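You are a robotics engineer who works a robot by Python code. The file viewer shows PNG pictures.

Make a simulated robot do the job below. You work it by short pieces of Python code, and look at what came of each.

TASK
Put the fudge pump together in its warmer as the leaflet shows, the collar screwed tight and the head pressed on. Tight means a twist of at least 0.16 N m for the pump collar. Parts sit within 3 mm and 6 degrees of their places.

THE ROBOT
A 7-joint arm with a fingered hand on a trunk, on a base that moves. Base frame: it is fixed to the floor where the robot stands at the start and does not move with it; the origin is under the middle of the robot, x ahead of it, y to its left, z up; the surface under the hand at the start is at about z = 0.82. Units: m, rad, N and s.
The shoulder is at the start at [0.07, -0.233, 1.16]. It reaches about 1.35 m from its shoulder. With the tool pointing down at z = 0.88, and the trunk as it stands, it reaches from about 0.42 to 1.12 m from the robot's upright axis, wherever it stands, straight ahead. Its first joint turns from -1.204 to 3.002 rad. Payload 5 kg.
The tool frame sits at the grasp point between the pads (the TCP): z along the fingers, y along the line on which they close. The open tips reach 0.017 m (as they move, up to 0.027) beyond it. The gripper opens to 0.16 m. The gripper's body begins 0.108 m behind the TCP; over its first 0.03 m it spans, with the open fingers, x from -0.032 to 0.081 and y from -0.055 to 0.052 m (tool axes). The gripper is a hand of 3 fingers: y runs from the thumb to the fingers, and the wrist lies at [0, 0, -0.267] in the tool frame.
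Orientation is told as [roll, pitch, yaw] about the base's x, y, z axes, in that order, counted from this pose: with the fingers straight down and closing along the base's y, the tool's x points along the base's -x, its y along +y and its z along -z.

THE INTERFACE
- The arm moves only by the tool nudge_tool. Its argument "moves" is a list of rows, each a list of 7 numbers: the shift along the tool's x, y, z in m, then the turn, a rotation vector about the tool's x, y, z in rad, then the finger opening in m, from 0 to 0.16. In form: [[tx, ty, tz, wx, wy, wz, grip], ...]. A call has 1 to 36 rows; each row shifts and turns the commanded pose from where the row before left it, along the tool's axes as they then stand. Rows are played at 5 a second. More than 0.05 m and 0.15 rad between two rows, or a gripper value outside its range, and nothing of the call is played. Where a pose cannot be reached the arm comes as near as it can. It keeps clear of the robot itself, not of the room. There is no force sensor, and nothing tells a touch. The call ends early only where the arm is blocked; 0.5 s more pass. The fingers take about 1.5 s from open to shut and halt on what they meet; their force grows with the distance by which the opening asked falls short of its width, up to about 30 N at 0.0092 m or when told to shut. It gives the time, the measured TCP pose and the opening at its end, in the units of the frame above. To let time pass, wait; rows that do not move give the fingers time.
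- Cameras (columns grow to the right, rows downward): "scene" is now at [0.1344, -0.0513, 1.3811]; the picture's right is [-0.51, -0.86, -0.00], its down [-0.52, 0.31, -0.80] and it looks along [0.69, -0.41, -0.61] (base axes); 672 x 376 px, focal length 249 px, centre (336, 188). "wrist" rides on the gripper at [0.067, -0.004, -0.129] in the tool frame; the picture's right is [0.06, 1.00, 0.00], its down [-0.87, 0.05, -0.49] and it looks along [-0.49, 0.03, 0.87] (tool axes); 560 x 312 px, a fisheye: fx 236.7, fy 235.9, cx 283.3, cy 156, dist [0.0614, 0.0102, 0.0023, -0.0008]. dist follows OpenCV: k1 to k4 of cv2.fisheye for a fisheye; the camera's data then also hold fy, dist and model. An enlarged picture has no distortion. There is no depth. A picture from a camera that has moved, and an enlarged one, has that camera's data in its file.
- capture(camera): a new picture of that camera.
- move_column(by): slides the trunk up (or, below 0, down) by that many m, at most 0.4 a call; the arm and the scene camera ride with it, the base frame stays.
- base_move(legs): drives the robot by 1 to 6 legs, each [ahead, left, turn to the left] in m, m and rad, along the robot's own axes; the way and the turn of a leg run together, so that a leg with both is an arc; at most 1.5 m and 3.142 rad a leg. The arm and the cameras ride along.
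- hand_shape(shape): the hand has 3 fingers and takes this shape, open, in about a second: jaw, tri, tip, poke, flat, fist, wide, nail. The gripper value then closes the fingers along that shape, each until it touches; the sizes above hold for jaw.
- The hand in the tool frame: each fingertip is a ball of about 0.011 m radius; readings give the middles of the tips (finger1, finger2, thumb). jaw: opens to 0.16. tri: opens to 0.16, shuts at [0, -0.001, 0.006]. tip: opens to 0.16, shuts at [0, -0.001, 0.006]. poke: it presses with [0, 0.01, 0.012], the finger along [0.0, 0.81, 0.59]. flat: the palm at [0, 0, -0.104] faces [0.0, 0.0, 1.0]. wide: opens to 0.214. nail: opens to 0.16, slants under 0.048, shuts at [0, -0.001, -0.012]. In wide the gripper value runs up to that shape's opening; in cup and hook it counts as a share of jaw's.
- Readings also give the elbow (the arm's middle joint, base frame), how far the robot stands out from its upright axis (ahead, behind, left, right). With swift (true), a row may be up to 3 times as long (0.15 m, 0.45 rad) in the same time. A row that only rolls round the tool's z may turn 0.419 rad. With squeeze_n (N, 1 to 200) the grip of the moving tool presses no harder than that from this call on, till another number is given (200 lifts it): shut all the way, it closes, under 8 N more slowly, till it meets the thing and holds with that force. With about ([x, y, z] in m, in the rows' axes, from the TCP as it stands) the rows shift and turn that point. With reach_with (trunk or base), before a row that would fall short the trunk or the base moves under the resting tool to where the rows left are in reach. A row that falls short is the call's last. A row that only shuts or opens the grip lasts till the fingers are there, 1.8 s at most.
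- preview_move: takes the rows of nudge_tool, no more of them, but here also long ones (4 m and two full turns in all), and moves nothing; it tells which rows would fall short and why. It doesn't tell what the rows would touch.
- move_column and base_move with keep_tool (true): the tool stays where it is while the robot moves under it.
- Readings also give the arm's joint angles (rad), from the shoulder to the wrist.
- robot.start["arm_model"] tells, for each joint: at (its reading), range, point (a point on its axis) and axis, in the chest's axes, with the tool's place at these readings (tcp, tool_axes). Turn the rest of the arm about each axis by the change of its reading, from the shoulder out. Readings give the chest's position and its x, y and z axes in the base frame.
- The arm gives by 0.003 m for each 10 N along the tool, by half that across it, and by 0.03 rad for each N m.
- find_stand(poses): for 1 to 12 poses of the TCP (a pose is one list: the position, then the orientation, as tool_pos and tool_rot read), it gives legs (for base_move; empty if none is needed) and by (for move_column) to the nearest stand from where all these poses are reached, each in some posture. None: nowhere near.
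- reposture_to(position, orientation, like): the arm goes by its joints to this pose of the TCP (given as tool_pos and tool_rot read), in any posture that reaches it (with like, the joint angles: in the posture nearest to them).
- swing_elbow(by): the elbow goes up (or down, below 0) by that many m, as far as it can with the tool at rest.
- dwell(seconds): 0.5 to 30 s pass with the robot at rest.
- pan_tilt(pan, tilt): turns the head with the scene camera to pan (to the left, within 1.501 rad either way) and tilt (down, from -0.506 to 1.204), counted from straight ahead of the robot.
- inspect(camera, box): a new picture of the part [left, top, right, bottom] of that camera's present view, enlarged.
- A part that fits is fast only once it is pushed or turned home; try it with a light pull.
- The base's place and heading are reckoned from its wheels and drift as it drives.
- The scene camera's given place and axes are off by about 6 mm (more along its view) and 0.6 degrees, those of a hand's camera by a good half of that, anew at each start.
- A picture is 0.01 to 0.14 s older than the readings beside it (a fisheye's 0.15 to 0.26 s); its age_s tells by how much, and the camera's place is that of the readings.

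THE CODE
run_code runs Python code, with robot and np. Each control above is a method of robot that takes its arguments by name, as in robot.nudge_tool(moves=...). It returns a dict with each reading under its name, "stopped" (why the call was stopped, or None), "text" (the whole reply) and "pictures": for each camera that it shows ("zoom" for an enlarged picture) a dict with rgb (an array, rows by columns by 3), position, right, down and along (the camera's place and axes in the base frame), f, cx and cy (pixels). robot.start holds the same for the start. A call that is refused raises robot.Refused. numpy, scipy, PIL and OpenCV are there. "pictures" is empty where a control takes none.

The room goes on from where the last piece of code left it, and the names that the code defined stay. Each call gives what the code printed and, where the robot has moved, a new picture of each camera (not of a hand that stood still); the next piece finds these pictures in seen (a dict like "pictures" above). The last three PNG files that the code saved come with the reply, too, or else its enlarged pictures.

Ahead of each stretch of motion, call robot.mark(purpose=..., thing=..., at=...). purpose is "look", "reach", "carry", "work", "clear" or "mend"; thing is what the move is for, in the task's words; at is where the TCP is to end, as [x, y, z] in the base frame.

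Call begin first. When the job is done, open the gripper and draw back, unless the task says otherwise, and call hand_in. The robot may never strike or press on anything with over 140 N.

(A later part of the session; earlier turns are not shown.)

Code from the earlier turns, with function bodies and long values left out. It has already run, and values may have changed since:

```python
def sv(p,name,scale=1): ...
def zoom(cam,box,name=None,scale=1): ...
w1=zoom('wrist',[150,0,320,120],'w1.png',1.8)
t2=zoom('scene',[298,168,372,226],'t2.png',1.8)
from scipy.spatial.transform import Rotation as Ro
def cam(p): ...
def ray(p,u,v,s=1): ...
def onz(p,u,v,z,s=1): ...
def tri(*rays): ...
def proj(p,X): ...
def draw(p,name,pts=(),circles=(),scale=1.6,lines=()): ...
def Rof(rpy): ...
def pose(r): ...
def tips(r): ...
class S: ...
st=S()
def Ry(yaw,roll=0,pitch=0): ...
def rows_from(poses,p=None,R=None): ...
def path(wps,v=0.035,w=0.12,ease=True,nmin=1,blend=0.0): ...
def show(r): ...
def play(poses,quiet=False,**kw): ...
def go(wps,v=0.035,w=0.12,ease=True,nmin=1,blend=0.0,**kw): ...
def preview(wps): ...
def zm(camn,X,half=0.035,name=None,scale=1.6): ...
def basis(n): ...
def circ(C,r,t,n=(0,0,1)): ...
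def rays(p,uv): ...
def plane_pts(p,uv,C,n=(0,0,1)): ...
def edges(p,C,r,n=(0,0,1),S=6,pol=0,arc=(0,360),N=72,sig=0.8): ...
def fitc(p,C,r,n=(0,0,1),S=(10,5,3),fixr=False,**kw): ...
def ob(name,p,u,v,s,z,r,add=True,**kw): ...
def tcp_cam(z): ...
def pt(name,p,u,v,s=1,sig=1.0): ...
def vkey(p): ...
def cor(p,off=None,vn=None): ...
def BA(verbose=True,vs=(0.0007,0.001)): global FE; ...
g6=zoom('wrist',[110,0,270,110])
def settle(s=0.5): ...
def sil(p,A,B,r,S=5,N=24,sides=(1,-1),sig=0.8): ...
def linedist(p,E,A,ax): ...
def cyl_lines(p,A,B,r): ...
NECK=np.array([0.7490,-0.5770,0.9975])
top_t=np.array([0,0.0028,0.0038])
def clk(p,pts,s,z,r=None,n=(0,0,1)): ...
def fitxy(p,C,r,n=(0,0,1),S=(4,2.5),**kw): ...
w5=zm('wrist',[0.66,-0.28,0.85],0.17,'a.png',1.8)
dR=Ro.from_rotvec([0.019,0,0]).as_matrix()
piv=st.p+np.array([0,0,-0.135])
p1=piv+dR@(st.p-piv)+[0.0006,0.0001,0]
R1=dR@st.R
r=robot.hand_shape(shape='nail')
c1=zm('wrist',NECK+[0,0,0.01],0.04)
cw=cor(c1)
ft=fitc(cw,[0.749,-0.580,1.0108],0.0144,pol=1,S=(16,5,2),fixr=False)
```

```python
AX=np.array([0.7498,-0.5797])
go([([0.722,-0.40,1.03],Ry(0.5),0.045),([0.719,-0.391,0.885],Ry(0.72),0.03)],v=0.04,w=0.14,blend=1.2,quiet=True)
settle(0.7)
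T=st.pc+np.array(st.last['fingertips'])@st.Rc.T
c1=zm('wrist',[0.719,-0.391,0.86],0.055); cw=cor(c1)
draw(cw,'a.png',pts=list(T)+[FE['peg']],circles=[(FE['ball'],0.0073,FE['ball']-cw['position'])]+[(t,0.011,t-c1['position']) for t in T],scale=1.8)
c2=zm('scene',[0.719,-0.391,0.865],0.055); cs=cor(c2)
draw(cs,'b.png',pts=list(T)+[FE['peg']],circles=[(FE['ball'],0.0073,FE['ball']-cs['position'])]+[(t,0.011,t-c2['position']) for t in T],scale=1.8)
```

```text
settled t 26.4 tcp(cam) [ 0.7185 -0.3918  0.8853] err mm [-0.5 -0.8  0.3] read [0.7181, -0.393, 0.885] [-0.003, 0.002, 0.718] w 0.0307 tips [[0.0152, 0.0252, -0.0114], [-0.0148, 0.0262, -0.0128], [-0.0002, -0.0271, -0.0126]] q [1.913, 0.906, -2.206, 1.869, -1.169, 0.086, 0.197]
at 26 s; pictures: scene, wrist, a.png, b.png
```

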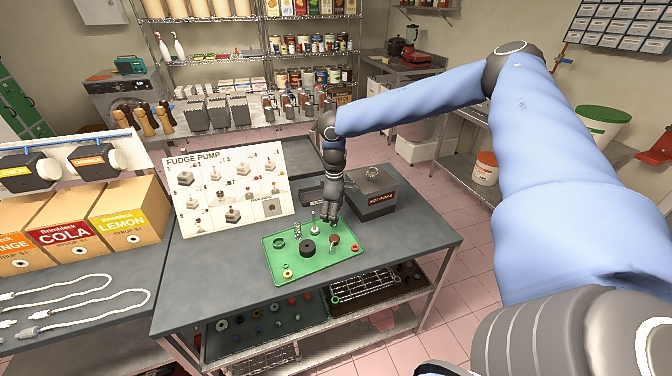

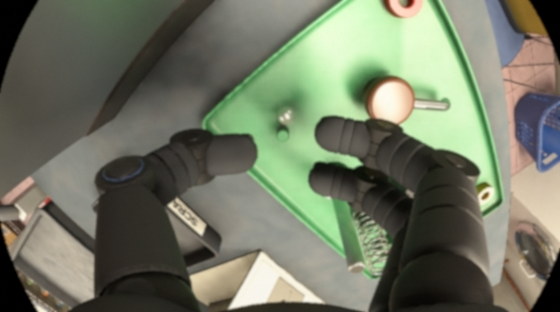

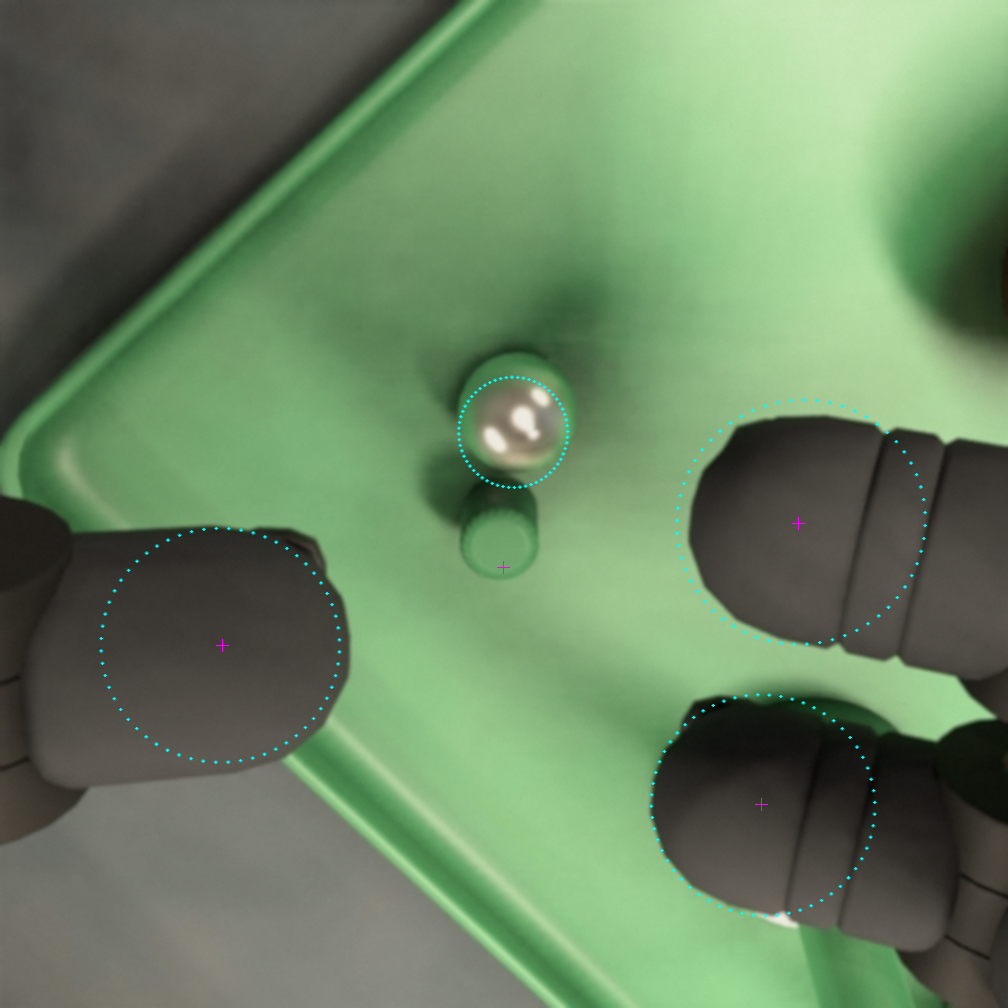

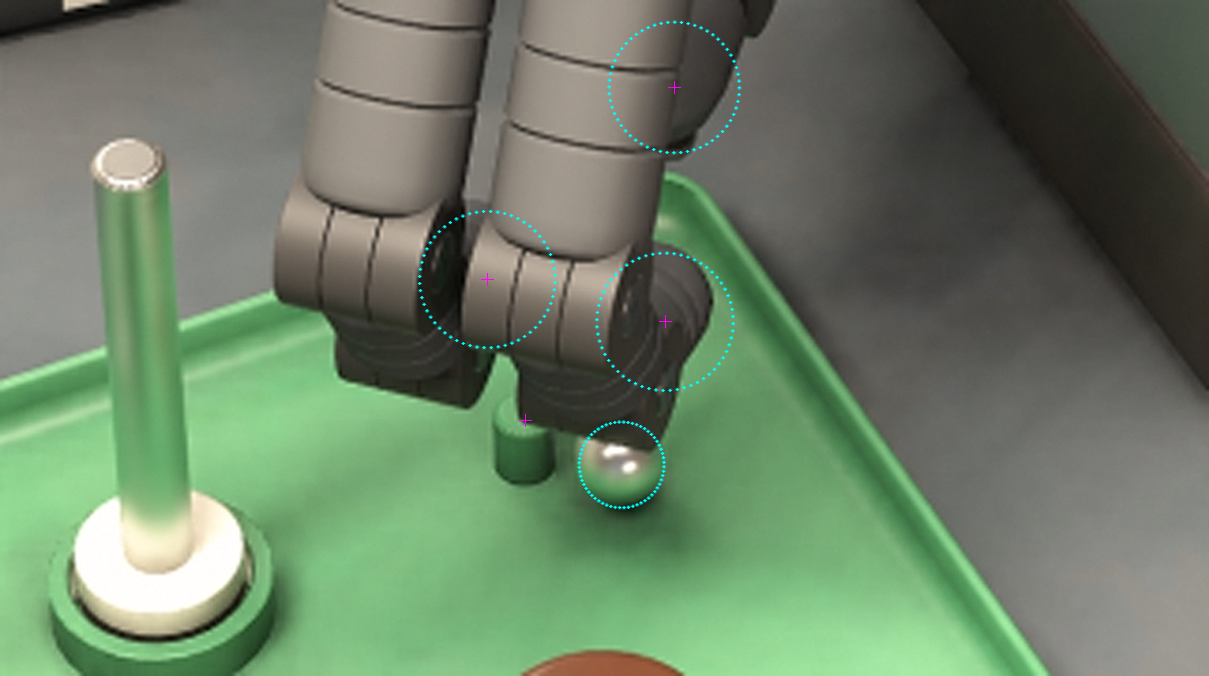

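```python
c3=zm('scene',[0.712,-0.385,0.862],0.03,'b.png',1.8)
c4=zm('wrist',[0.722,-0.388,0.835],0.022); cw=cor(c4)
def fits(p,C,r,S=(6,3,2),**kw):
    n=np.array(C)-p['position']; n/=np.linalg.norm(n); f=fitc(p,C,r,n,S,**kw)
    d=f['C']-p['position']; return f,(p['position'],d/np.linalg.norm(d))
B=onz(cor(c1),516,410,0.834,1.8); f,rw=fits(cw,B,0.0076); print(f['C'],f['r'],f['rms'],f['n'])
P=onz(cor(c1),499,544,0.8393,1.8); fp=fitc(cw,P,0.005,S=(5,3,2)); print('peg',fp['C'],fp['r'],fp['rms'],fp['n'])
draw(cw,'a.png',circles=[(f['C'],f['r'],rw[1]),(fp['C'],fp['r'])],scale=1.5)
print(tri(rw,ray(cor(c2),622,468,1.8)),tri(rw,ray(cor(g6),242,595,1.8),ray(cor(w1),224,605,1.8),ray(cor(w5),85,649,1.8),ray(cor(t2),609,320,1.8)))
c5=zm('wrist',st.pc+[0,0,0.005],0.04,'c.png',1.8)
```

```text
[ 0.7165 -0.3926  0.8341] 0.007625824940592015 0.5718114243262782 56
peg [ 0.7301 -0.3822  0.8393] 0.0053703610122114815 0.37567665405938583 57
(array([ 0.7177, -0.3915,  0.833 ]), [0.0011, 0.0011]) (array([ 0.7184, -0.3919,  0.8326]), [0.0015, 0.0006, 0.0008, 0.0013, 0.0015])
at 26 s; pictures: b.png, a.png, c.png
```

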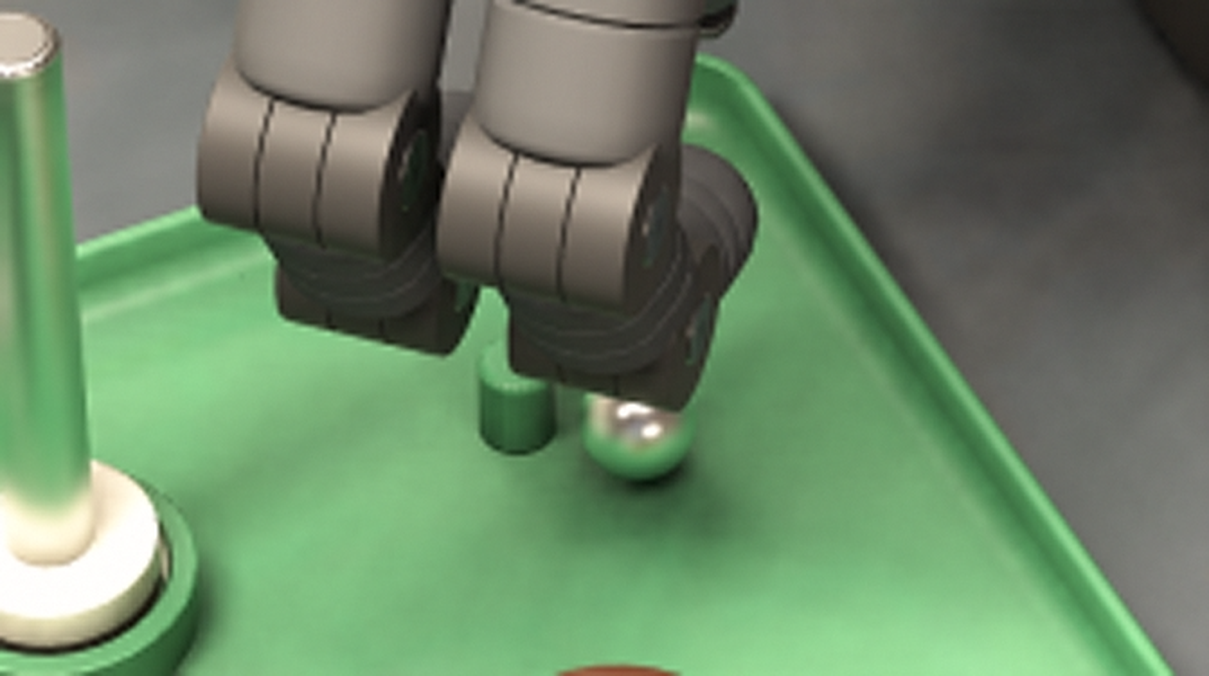

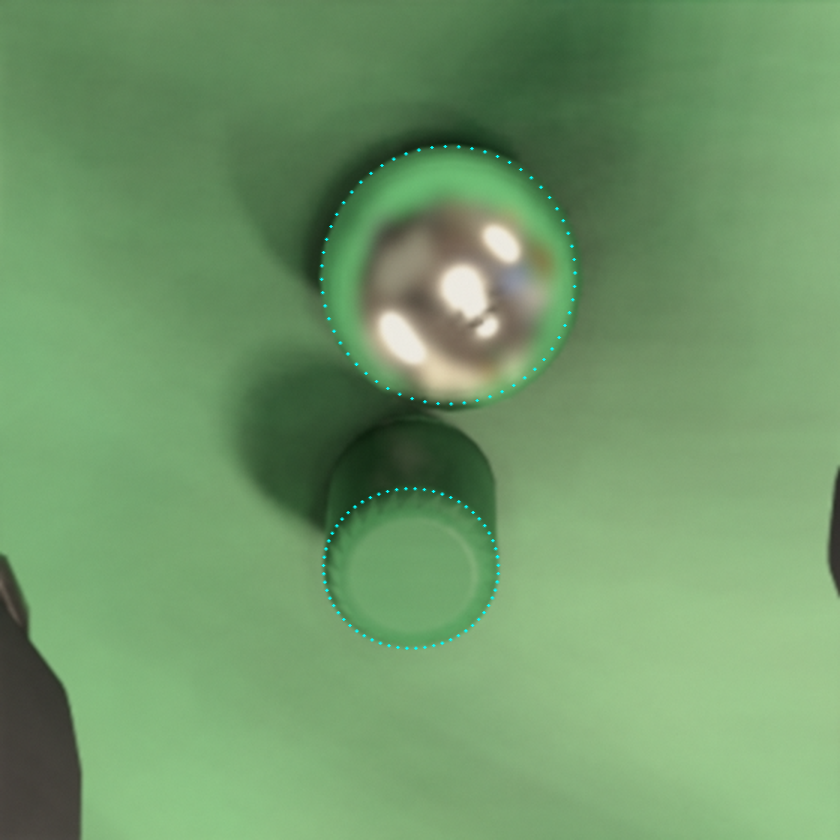

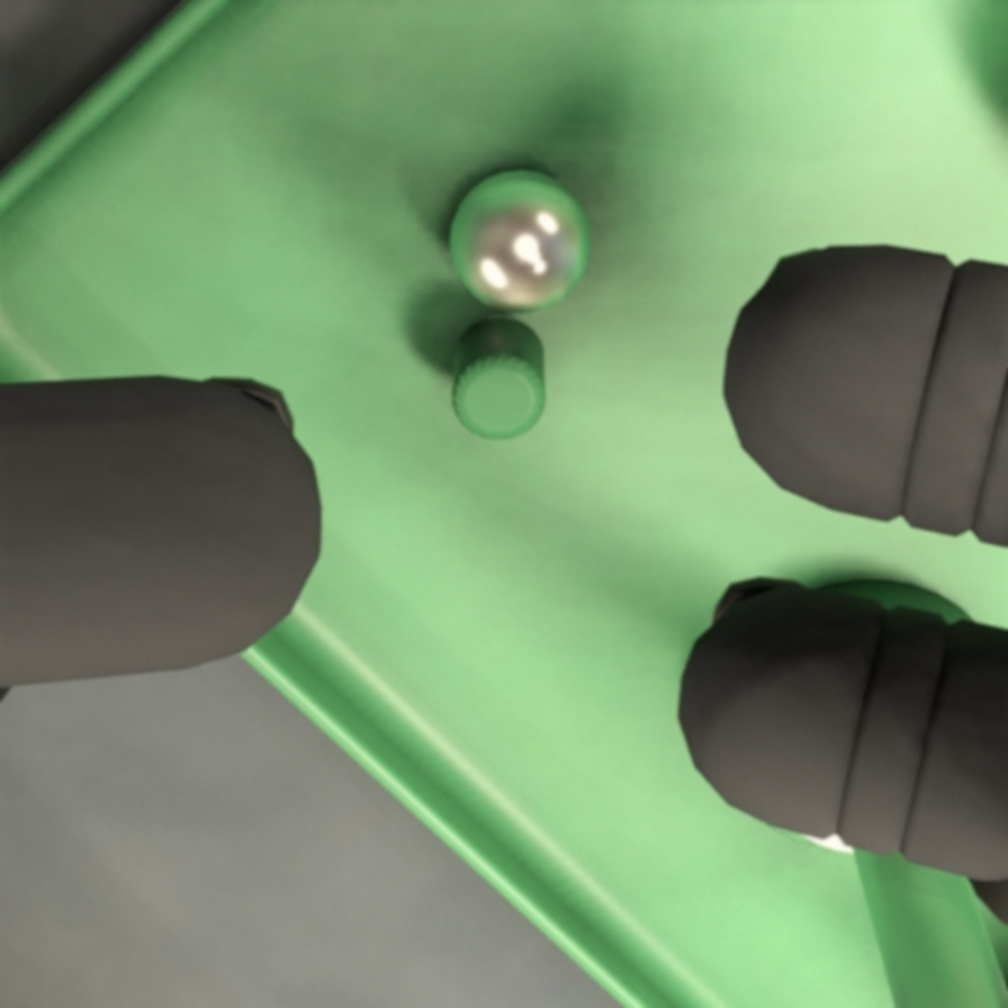

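```python
cs=cor(c3); cw=cor(st.w)
def intool(p,u,v,s,x):
    o,d=ray(p,u,v,s); o=st.Rc.T@(o-st.pc); d=st.Rc.T@d; return o+d*(x-o[0])/d[0]
c6=zm('wrist',st.pc+st.Rc@[0.02,0.055,-0.02],0.04,'a.png',1.5)
c7=zm('wrist',st.pc+st.Rc@[0.01,-0.05,-0.02],0.04,'b.png',1.5)
c8=zm('wrist',[0.645,-0.335,0.85],0.05,'c.png',1.5)
print('mid hub',intool(cs,655,228,1.8,0.027),'distal hub',intool(cs,700,338,1.8,0.026))
print('wrist: distal hub',intool(cw,386,124,1,0.026),'mid',intool(cw,456,160,1,0.027),'thumb distal',intool(cw,187,136,1,0.0128),'thumb mid',intool(cw,120,170,1,0.015))
```

```text
mid hub [ 0.027   0.0758 -0.0654] distal hub [ 0.026   0.0563 -0.0282]
wrist: distal hub [ 0.026   0.0515 -0.0193] mid [ 0.027   0.0701 -0.0563] thumb distal [ 0.0128 -0.0525 -0.0205] thumb mid [ 0.015  -0.0682 -0.0593]
at 26 s; pictures: a.png, b.png, c.png
```

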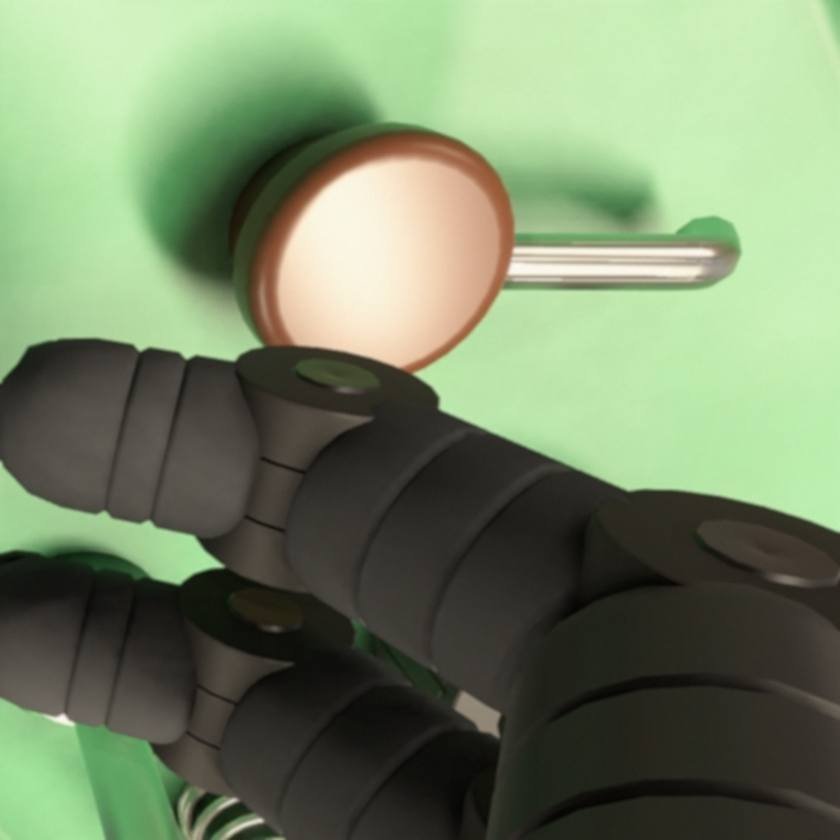

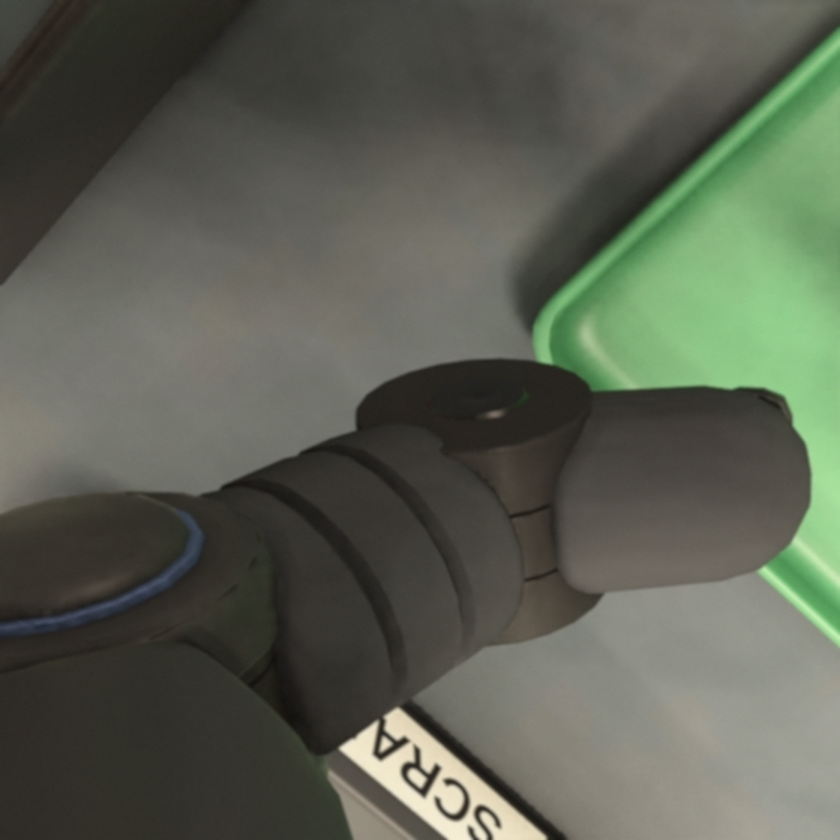

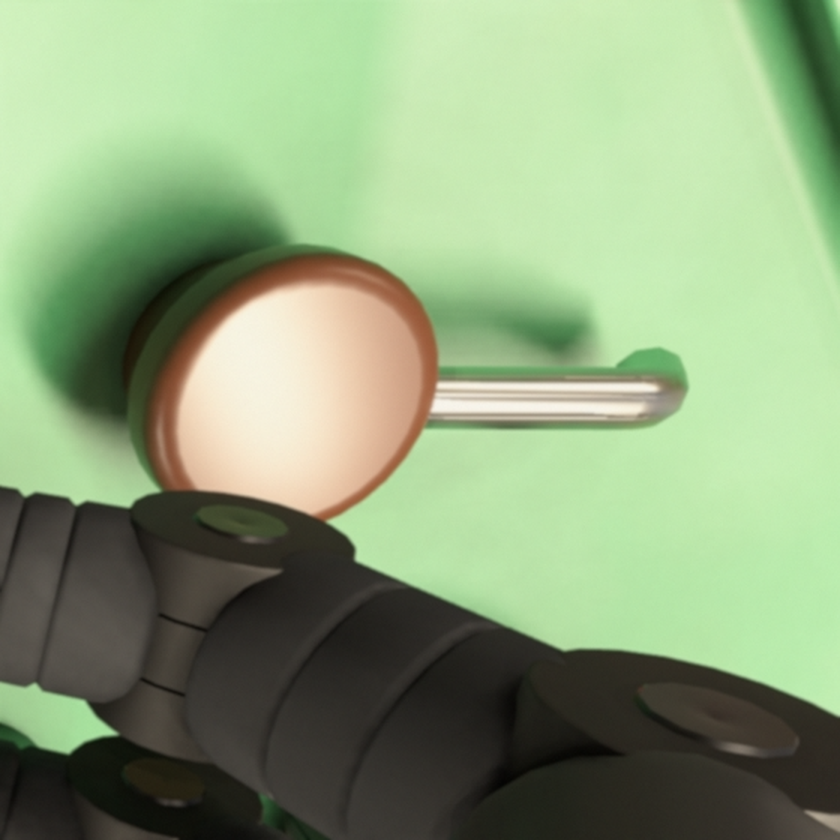

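```python
print('corner',tri(ray(cor(c2),668,173,1.8),ray(cor(c1),2,462,1.8)))
for z in (0.833,0.836):
    print(z,[onz(cor(c1),u,v,z,1.8) for u,v in ((100,350),(440,35),(300,775),(520,965))],[onz(cor(c2),u,v,z,1.8) for u,v in ((750,245),(1020,630),(20,385),(250,302))])
fh=fitc(cor(c8),onz(cor(c8),298,408,0.8565,1.5),0.0155,S=(8,4,2),pol=-1,arc=(60,360)); print('head top',fh['C'],fh['r'],fh['rms'])
draw(cor(c8),'c.png',circles=[(fh['C'],fh['r']),(fh['C']-[0,0,0.004],0.019)],scale=1.5)
BALL=np.array([0.7175,-0.3918,0.833]); PEG=np.array([0.7311,-0.3814])
```

```text
corner (array([ 0.7732, -0.4355,  0.8349]), [0.0029, 0.0029])
0.833 [array([ 0.7493, -0.437 ,  0.833 ]), array([ 0.6904, -0.4314,  0.833 ]), array([ 0.7816, -0.3746,  0.833 ]), array([ 0.7846, -0.3235,  0.833 ])] [array([ 0.7545, -0.4388,  0.833 ]), array([ 0.6529, -0.4293,  0.833 ]), array([ 0.7901, -0.3107,  0.833 ]), array([ 0.7878, -0.3548,  0.833 ])]
0.836 [array([ 0.748, -0.437,  0.836]), array([ 0.6901, -0.4315,  0.836 ]), array([ 0.7798, -0.3756,  0.836 ]), array([ 0.7827, -0.3254,  0.836 ])] [array([ 0.7519, -0.4371,  0.836 ]), array([ 0.6507, -0.4277,  0.836 ]), array([ 0.7873, -0.3095,  0.836 ]), array([ 0.785 , -0.3535,  0.836 ])]
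head top [ 0.6488 -0.3497  0.8565] 0.01606009211369972 0.3538344591383249
at 26 s; pictures: c.png
```

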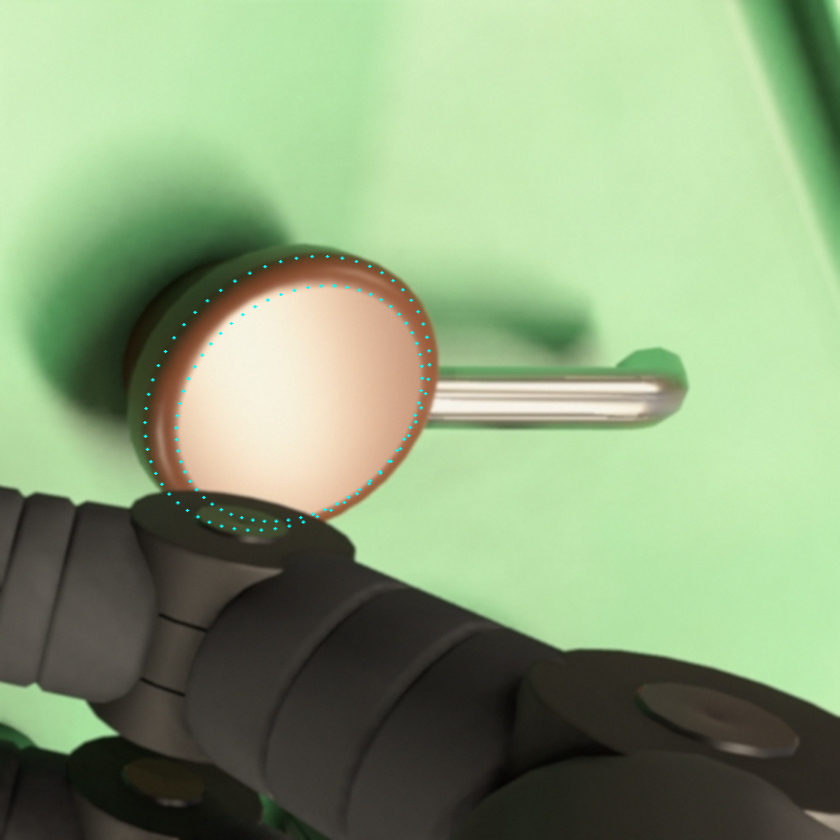

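```python
FL=0.8254
def dcyl(P,c,r,z0,z1):
    dr=np.linalg.norm(P[:,:2]-np.array(c)[:2],axis=1)-r; dz=np.maximum(z0-P[:,2],P[:,2]-z1)
    return np.where((dr>0)&(dz>0),np.hypot(dr,dz),np.maximum(dr,dz))
def dseg(P,A,B):
    A=np.array(A);B=np.array(B);t=np.clip((P-A)@(B-A)/((B-A)@(B-A)),0,1); return np.linalg.norm(P-A-t[:,None]*(B-A),axis=1)
def chain(x,sg,yt,r,shape):
    if shape=='nail': pts=[(yt,-0.012),(yt+0.0258,-0.0195),(yt+0.045,-0.056)]
    else: pts=[(yt,0.006),(yt+0.022,-0.010),(yt+0.042,-0.048)] if sg>0 else [(yt,0.005),(yt+0.016,-0.016),(yt+0.036,-0.055)]
    P=[];Rr=[]
    for i in range(2):
        for a in np.linspace(0,1,10):
            P.append([x,sg*(pts[i][0]+a*(pts[i+1][0]-pts[i][0])),pts[i][1]+a*(pts[i+1][1]-pts[i][1])]); Rr.append(r+(0.002 if i or a>0.6 else 0))
    return np.array(P),np.array(Rr)
for shape,zt in (('nail',FL+0.001),('jaw',FL+0.018)):
  for m in (1,-1):
    print(shape,'ball at tool x',m*0.008)
    for psi in range(-180,181,5):
        R=Ry(np.radians(psi)); p=BALL-R@np.array([m*0.008,0.0005,0]); p[2]=zt; cl={}
        for ch in [chain(0.015*m,1,y,0.0095,shape) for y in (0.022,0.014)]+[chain(-0.015*m,1,y,0.0095,shape) for y in (0.022,0.014,0.008)]+[chain(0,-1,y,0.012,shape) for y in (0.023,0.015)]:
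            P=p+ch[0]@R.T
            for k,d in dict(peg=dcyl(P,PEG,0.0053,FL,0.8385),head=dcyl(P,[0.6488,-0.3497],0.0195,0.843,0.8565),plunger=np.minimum(dcyl(P,[0.7325,-0.3105],0.018,FL,0.845),dcyl(P,[0.7325,-0.3105],0.006,FL,0.93)),rim=np.minimum(dseg(P,[0.6,-0.423,0.833],[0.775,-0.4395,0.833]),dseg(P,[0.776,-0.44,0.833],[0.785,-0.3,0.833]))-0.002).items():
                cl[k]=min(cl.get(k,1),(d-ch[1]).min())
        if min(cl.values())>0.002: print('  ',psi,{k:round(v*1000,1) for k,v in cl.items()})
```

```text
nail ball at tool x 0.008
nail ball at tool x -0.008
jaw ball at tool x 0.008
   -180 {'peg': np.float64(4.9), 'head': np.float64(27.4), 'plunger': np.float64(11.7), 'rim': np.float64(2.1)}
   170 {'peg': np.float64(2.5), 'head': np.float64(33.5), 'plunger': np.float64(4.7), 'rim': np.float64(2.5)}
   175 {'peg': np.float64(3.7), 'head': np.float64(30.6), 'plunger': np.float64(7.8), 'rim': np.float64(2.6)}
   180 {'peg': np.float64(4.9), 'head': np.float64(27.4), 'plunger': np.float64(11.7), 'rim': np.float64(2.1)}
jaw ball at tool x -0.008
   50 {'peg': np.float64(5.0), 'head': np.float64(3.6), 'plunger': np.float64(35.7), 'rim': np.float64(8.5)}
   55 {'peg': np.float64(6.1), 'head': np.float64(4.5), 'plunger': np.float64(38.8), 'rim': np.float64(9.9)}
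   60 {'peg': np.float64(7.1), 'head': np.float64(3.0), 'plunger': np.float64(41.5), 'rim': np.float64(11.5)}
   65 {'peg': np.float64(7.1), 'head': np.float64(2.3), 'plunger': np.float64(44.0), 'rim': np.float64(11.9)}
   70 {'peg': np.float64(6.0), 'head': np.float64(2.4), 'plunger': np.float64(46.5), 'rim': np.float64(10.7)}
   75 {'peg': np.float64(4.9), 'head': np.float64(3.3), 'plunger': np.float64(48.2), 'rim': np.float64(9.6)}
   80 {'peg': np.float64(3.7), 'head': np.float64(5.1), 'plunger': np.float64(49.5), 'rim': np.float64(8.8)}
   85 {'peg': np.float64(2.5), 'head': np.float64(7.5), 'plunger': np.float64(50.8), 'rim': np.float64(8.0)}
at 26 s; pictures: none, as the robot has not moved
```

```python
Rg=Ry(0.96)
pg=BALL+[0.0005,0.0008,0]-Rg@np.array([-0.008,0.0005,0]); print(pg)
go([([pg[0],pg[1],0.897],Rg,None)],quiet=True)
r=robot.hand_shape(shape='jaw'); st.last=r; st.g=0.16
q=np.array([pg[0],pg[1],0.897])
play([(q-[0,0,dz],Rg,g) for dz,g in ((0.001,0.13),(0.002,0.10),(0.004,0.075),(0.006,0.055),(0.010,0.042),(0.016,0.034),(0.022,0.029),(0.027,0.026),(0.030,0.024))],quiet=True)
settle(0.7)
T=st.pc+np.array(st.last['fingertips'])@st.Rc.T
c1=zm('wrist',[0.716,-0.391,0.85],0.055); cw=cor(c1)
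draw(cw,'a.png',pts=list(T),circles=[(BALL,0.0076,BALL-cw['position'])]+[(t,0.011,t-c1['position']) for t in T],scale=1.8)
c2=zm('scene',[0.70,-0.38,0.86],0.055); cs=cor(c2)
draw(cs,'b.png',pts=list(T),circles=[(BALL,0.0076,BALL-cs['position'])]+[(t,0.011,t-c2['position']) for t in T],scale=1.8)
```

```text
[ 0.7138 -0.3978  0.833 ]
settled t 31.7 tcp(cam) [ 0.7141 -0.3981  0.8681] err mm [ 0.3 -0.3  1.1] read [0.7124, -0.3992, 0.8669] [0.001, -0.002, 0.961] w 0.0243 tips [[0.0156, 0.0209, 0.0052], [-0.0155, 0.0196, 0.006], [-0.0001, -0.0243, 0.0035]] q [1.888, 0.923, -2.204, 1.868, -1.157, 0.07, -0.063]
at 32 s; pictures: scene, wrist, a.png, b.png
```

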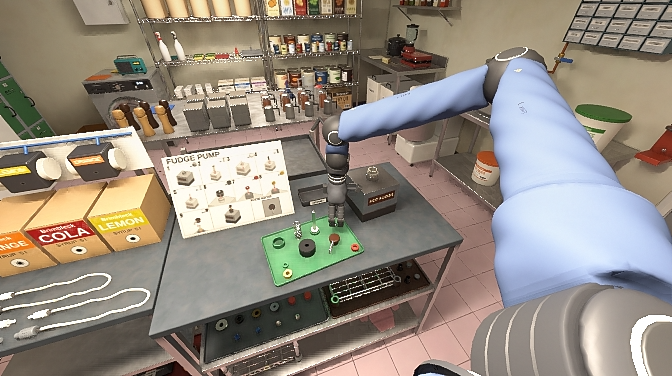

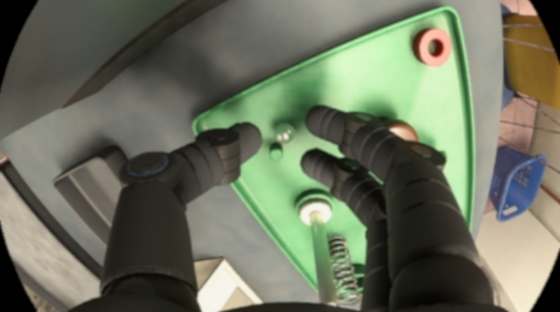

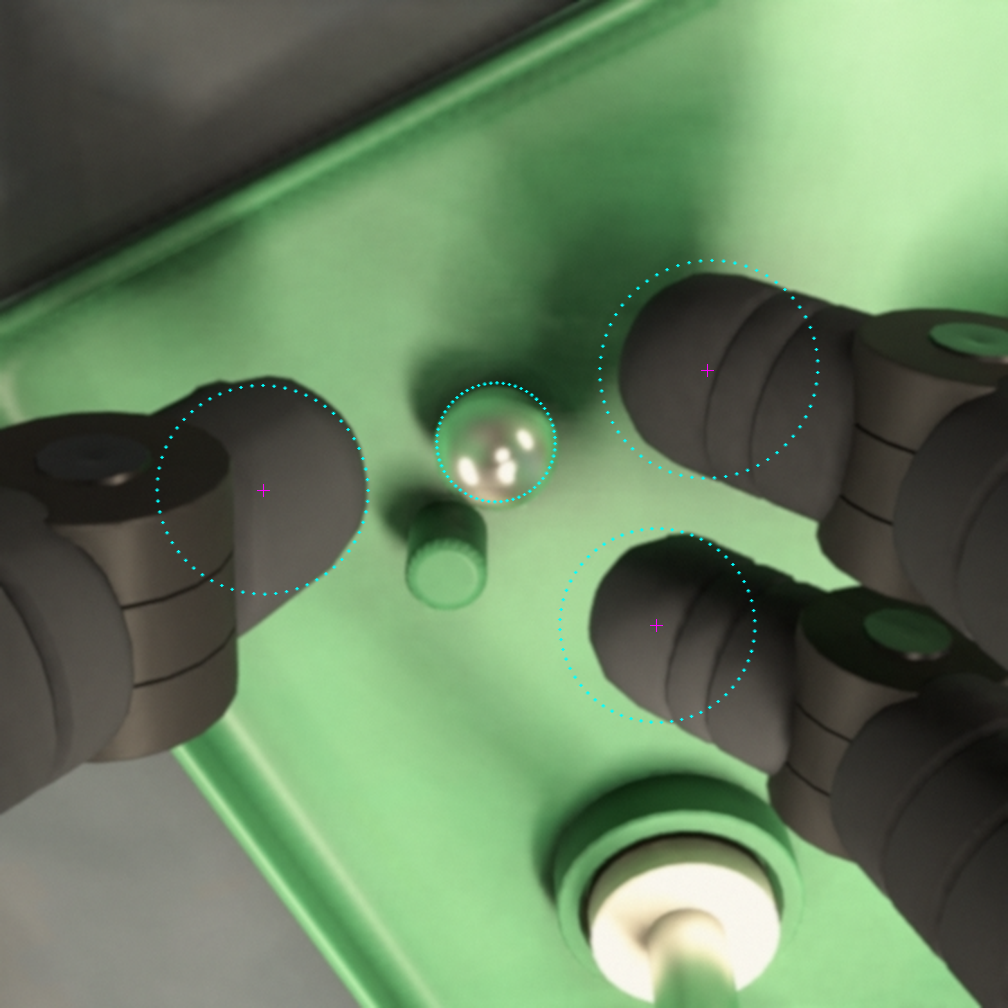

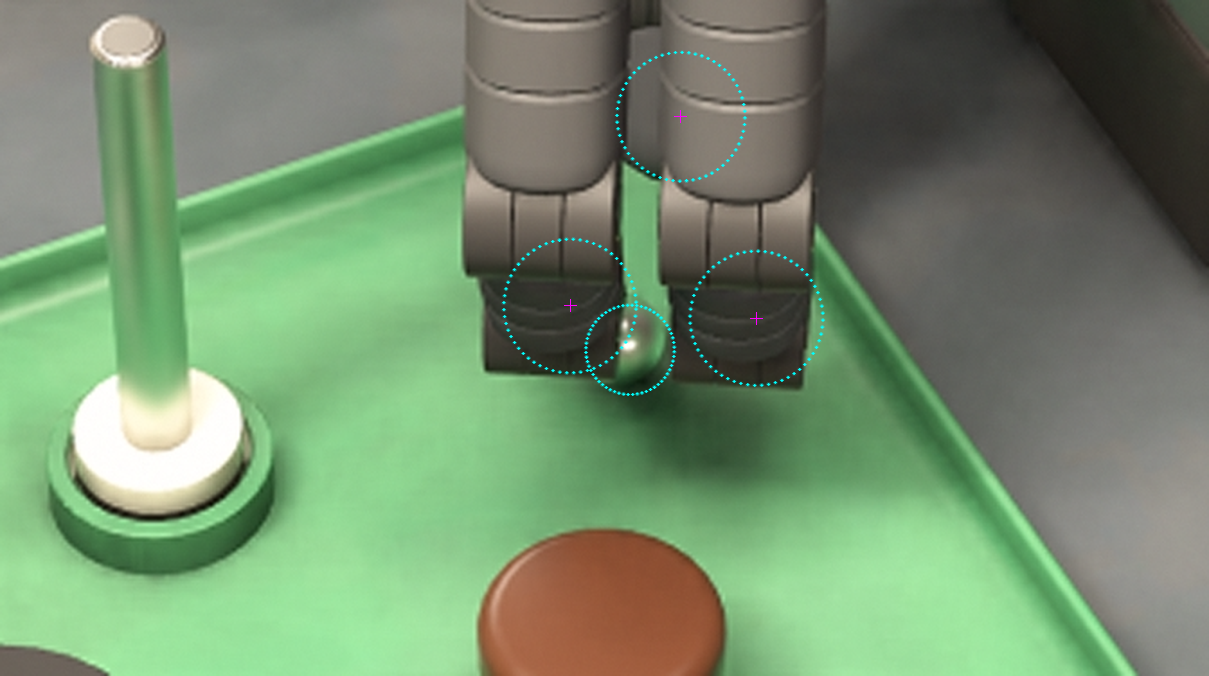

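```python
go([([st.p[0],st.p[1],0.8435],None,None)],v=0.008,quiet=True)
settle(0.5)
T=st.pc+np.array(st.last['fingertips'])@st.Rc.T
c1=zm('wrist',[0.716,-0.394,0.835],0.04); cw=cor(c1)
f,rw=fits(cw,BALL,0.0076,S=(12,4,2)); print(f['C'],f['r'],f['rms'],f['n'],'ball in tool',st.Rc.T@(f['C']-st.pc))
draw(cw,'a.png',pts=list(T),circles=[(f['C'],f['r'],rw[1])]+[(t,0.011,t-c1['position']) for t in T],scale=1.8)
c2=zm('scene',[0.70,-0.38,0.85],0.045); cs=cor(c2)
draw(cs,'b.png',pts=list(T),circles=[(BALL,0.0076,BALL-cs['position'])],scale=1.8)
```

```text
settled t 33.6 tcp(cam) [ 0.7144 -0.3988  0.8434] err mm [ 0.6 -1.  -0.1] read [0.7122, -0.3988, 0.8429] [0.001, -0.002, 0.961] w 0.0249 tips [[0.0155, 0.0216, 0.0057], [-0.0155, 0.0223, 0.0067], [-0.0003, -0.0243, 0.0056]] q [1.85, 0.918, -2.204, 1.854, -1.131, 0.045, -0.07]
[ 0.7182 -0.3924  0.8329] 0.007747945668579284 0.5995528377964696 45 ball in tool [-0.0074  0.0005  0.0106]
at 34 s; pictures: scene, wrist, a.png, b.png
```

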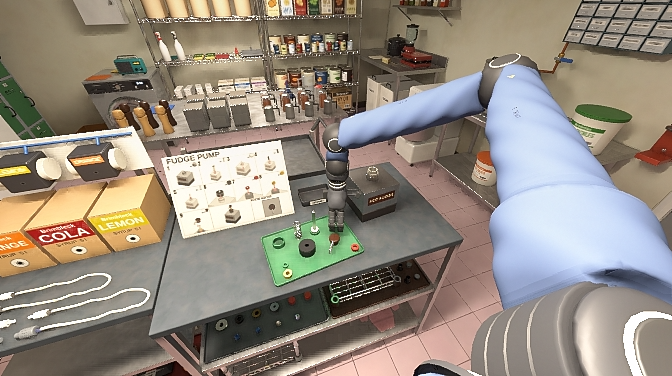

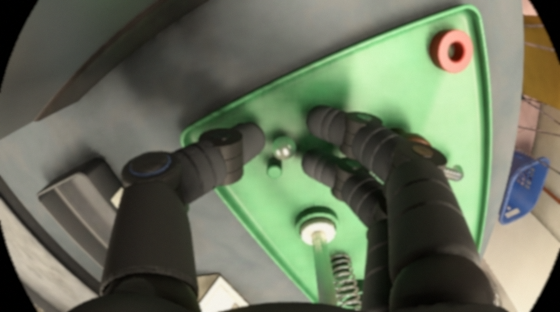

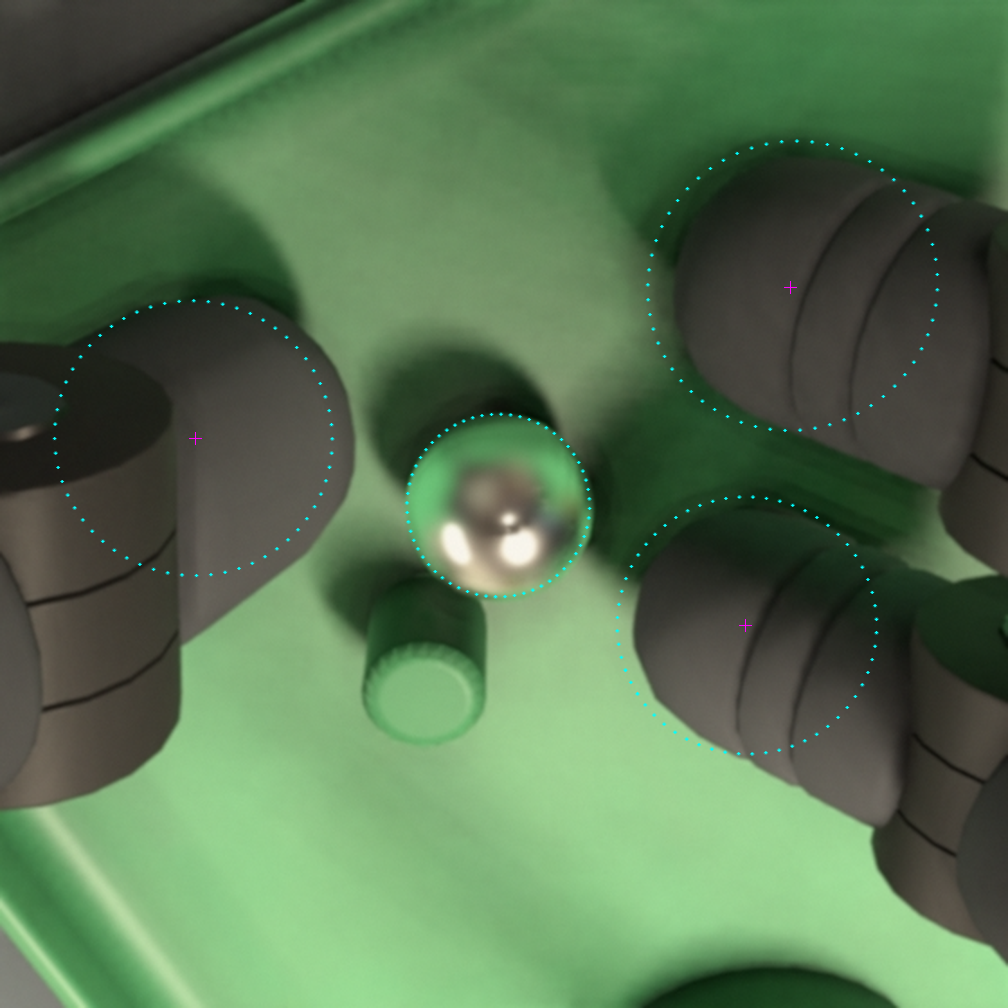

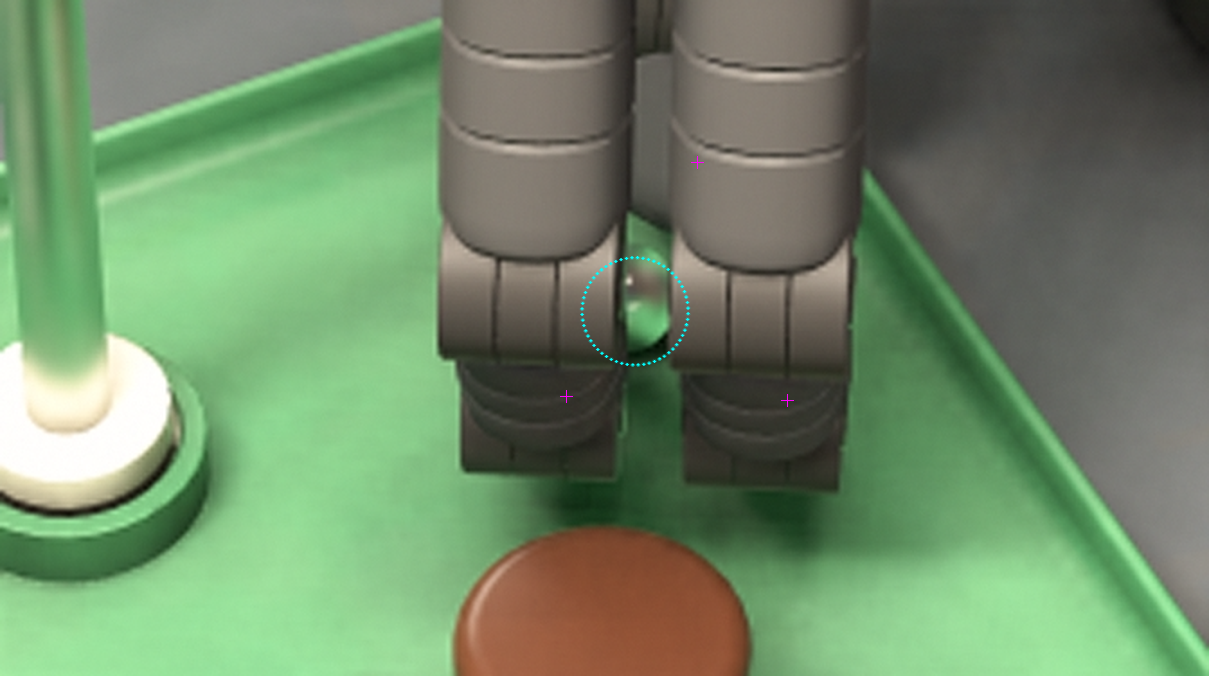

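```python
def toolray(p,X):
    """direction of X in the camera's own axes (free of pose noise)"""
    o,R=cam(p); c=R.T@(np.array(X)-o); return c/c[2]
bt0=toolray(cw,f['C']); fp0=fitc(cw,onz(cw,424,693,0.838,1.8),0.0052,S=(4,2)); pg0=toolray(cw,fp0['C'])
play([(st.p+[0,0,-0.0012],st.R,st.g),(st.p+[0,0,-0.0025],st.R,st.g)],quiet=True)
settle(0.5)
T=st.pc+np.array(st.last['fingertips'])@st.Rc.T
c1=zm('wrist',[0.716,-0.394,0.835],0.04); cw=cor(c1)
f,rw=fits(cw,f['C'],0.0076,S=(12,4,2)); print(f['C'],f['r'],f['rms'],f['n'],'ball in tool',st.Rc.T@(f['C']-st.pc))
fp1=fitc(cw,fp0['C'],0.0052,S=(8,4,2))
print('image shift as descent mm',(toolray(cw,f['C'])-bt0)[:2]*0.157/0.47*1000,(toolray(cw,fp1['C'])-pg0)[:2]*0.16/0.55*1000)
draw(cw,'a.png',pts=list(T),circles=[(f['C'],f['r'],rw[1])]+[(t,0.011,t-c1['position']) for t in T],scale=1.8)
```

```text
settled t 34.5 tcp(cam) [ 0.7151 -0.3984  0.8432] err mm [ 1.3 -0.6  2.2] read [0.7135, -0.3984, 0.8423] [-0.001, -0.002, 0.961] w 0.025 tips [[0.0155, 0.0216, 0.0057], [-0.0155, 0.0223, 0.0067], [-0.0003, -0.0243, 0.0056]] q [1.848, 0.916, -2.204, 1.852, -1.131, 0.045, -0.07]
[ 0.7182 -0.3924  0.8329] 0.0077653432958809535 0.5095829746022573 41 ball in tool [-0.0067  0.001   0.0103]
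image shift as descent mm [ 0.7196 -0.8579] [ 0.5842 -0.7255]
at 35 s; pictures: scene, wrist, a.png
```

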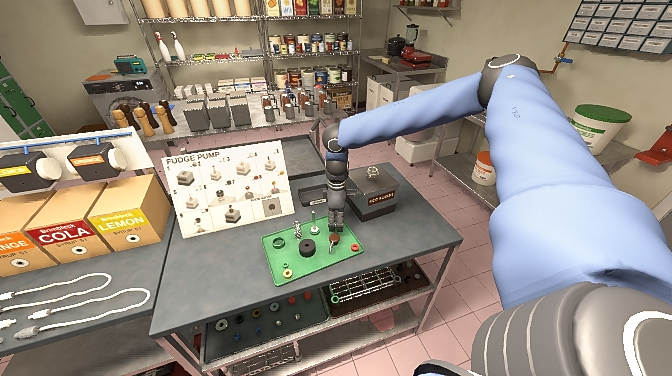

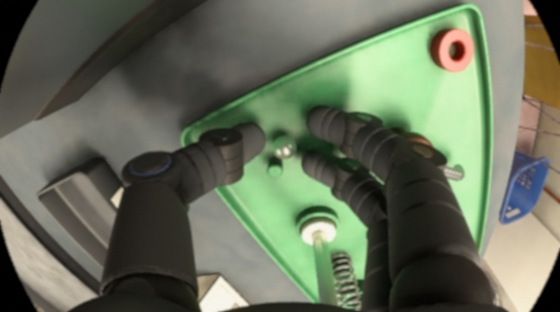

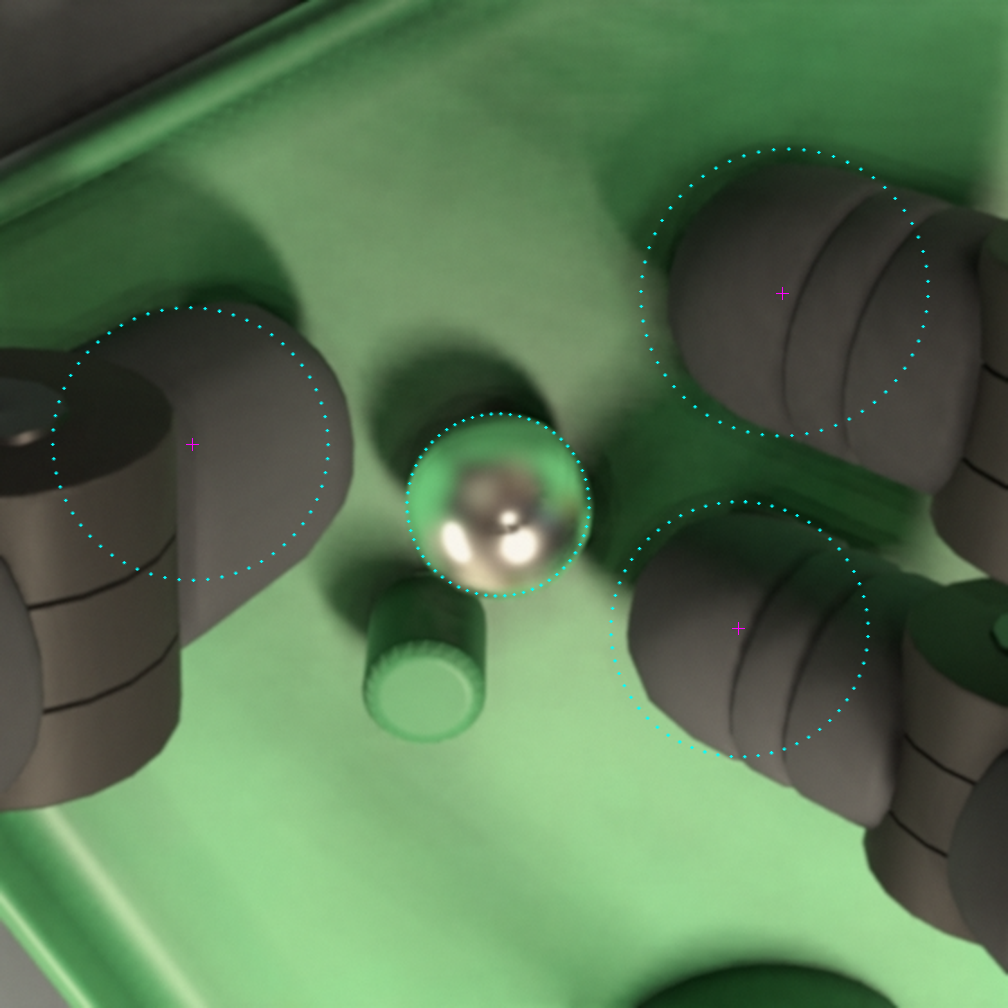

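```python
q=st.p+[0,0,0.0017]
play([(q,st.R,st.g),(q,st.R,0.0)],quiet=True,squeeze_n=4)
settle(0.5)
T=st.pc+np.array(st.last['fingertips'])@st.Rc.T
c1=zm('wrist',[0.716,-0.394,0.835],0.04); cw=cor(c1)
draw(cw,'a.png',pts=list(T),circles=[(f['C'],f['r'],rw[1])],scale=1.8)
```

```text
settled t 35.9 tcp(cam) [ 0.7147 -0.3987  0.8434] err mm [ 0.9 -0.9  0.7] read [0.7131, -0.3986, 0.8426] [-0.001, -0.002, 0.961] w 0.0055 tips [[0.0154, 0.009, 0.0053], [-0.0151, 0.0152, 0.0061], [-0.0003, -0.0163, 0.0043]] q [1.848, 0.918, -2.204, 1.854, -1.131, 0.045, -0.07]
at 36 s; pictures: scene, wrist, a.png
```

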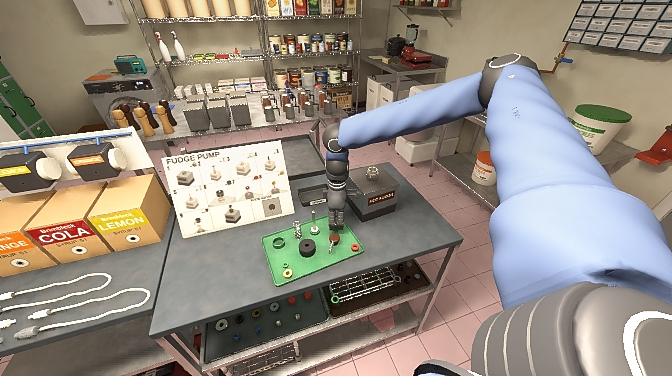

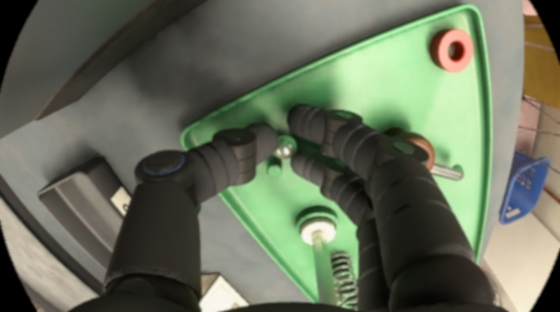

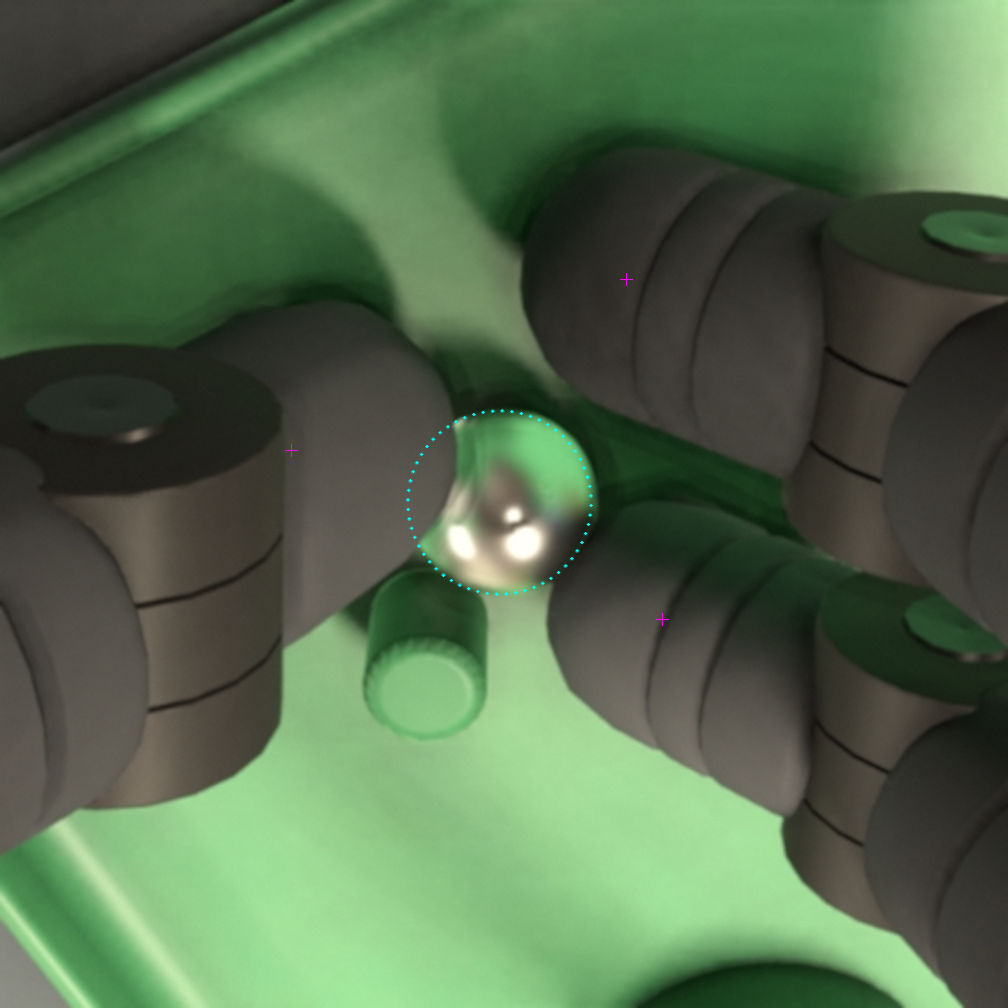

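```python
robot.mark(purpose='carry',thing='valve ball',at=[0.746,-0.586,1.032])
r=play([(st.p+[0,0,dz],st.R,0.0) for dz in (0.004,0.011,0.019,0.027,0.034)])
c1=zm('wrist',st.p+st.R@[-0.007,0,0.01],0.04,'a.png',1.8)
```

```text
t 37.4 stopped None pos [ 0.7119 -0.3976  0.8766] rot [0.001, -0.002, 0.961] w 0.0038 | err mm [-1.9  0.2 -0.1] mrad [ 2.2 -0.3  1. ]
  q [1.89, 0.927, -2.192, 1.871, -1.169, 0.072, -0.063] tips [[0.0152, 0.0083, 0.0056], [-0.0151, 0.0152, 0.0061], [0.0004, -0.0149, 0.0052]] chest [0.0047, -0.0049, 1.3118]
at 37 s; pictures: scene, wrist, a.png
```

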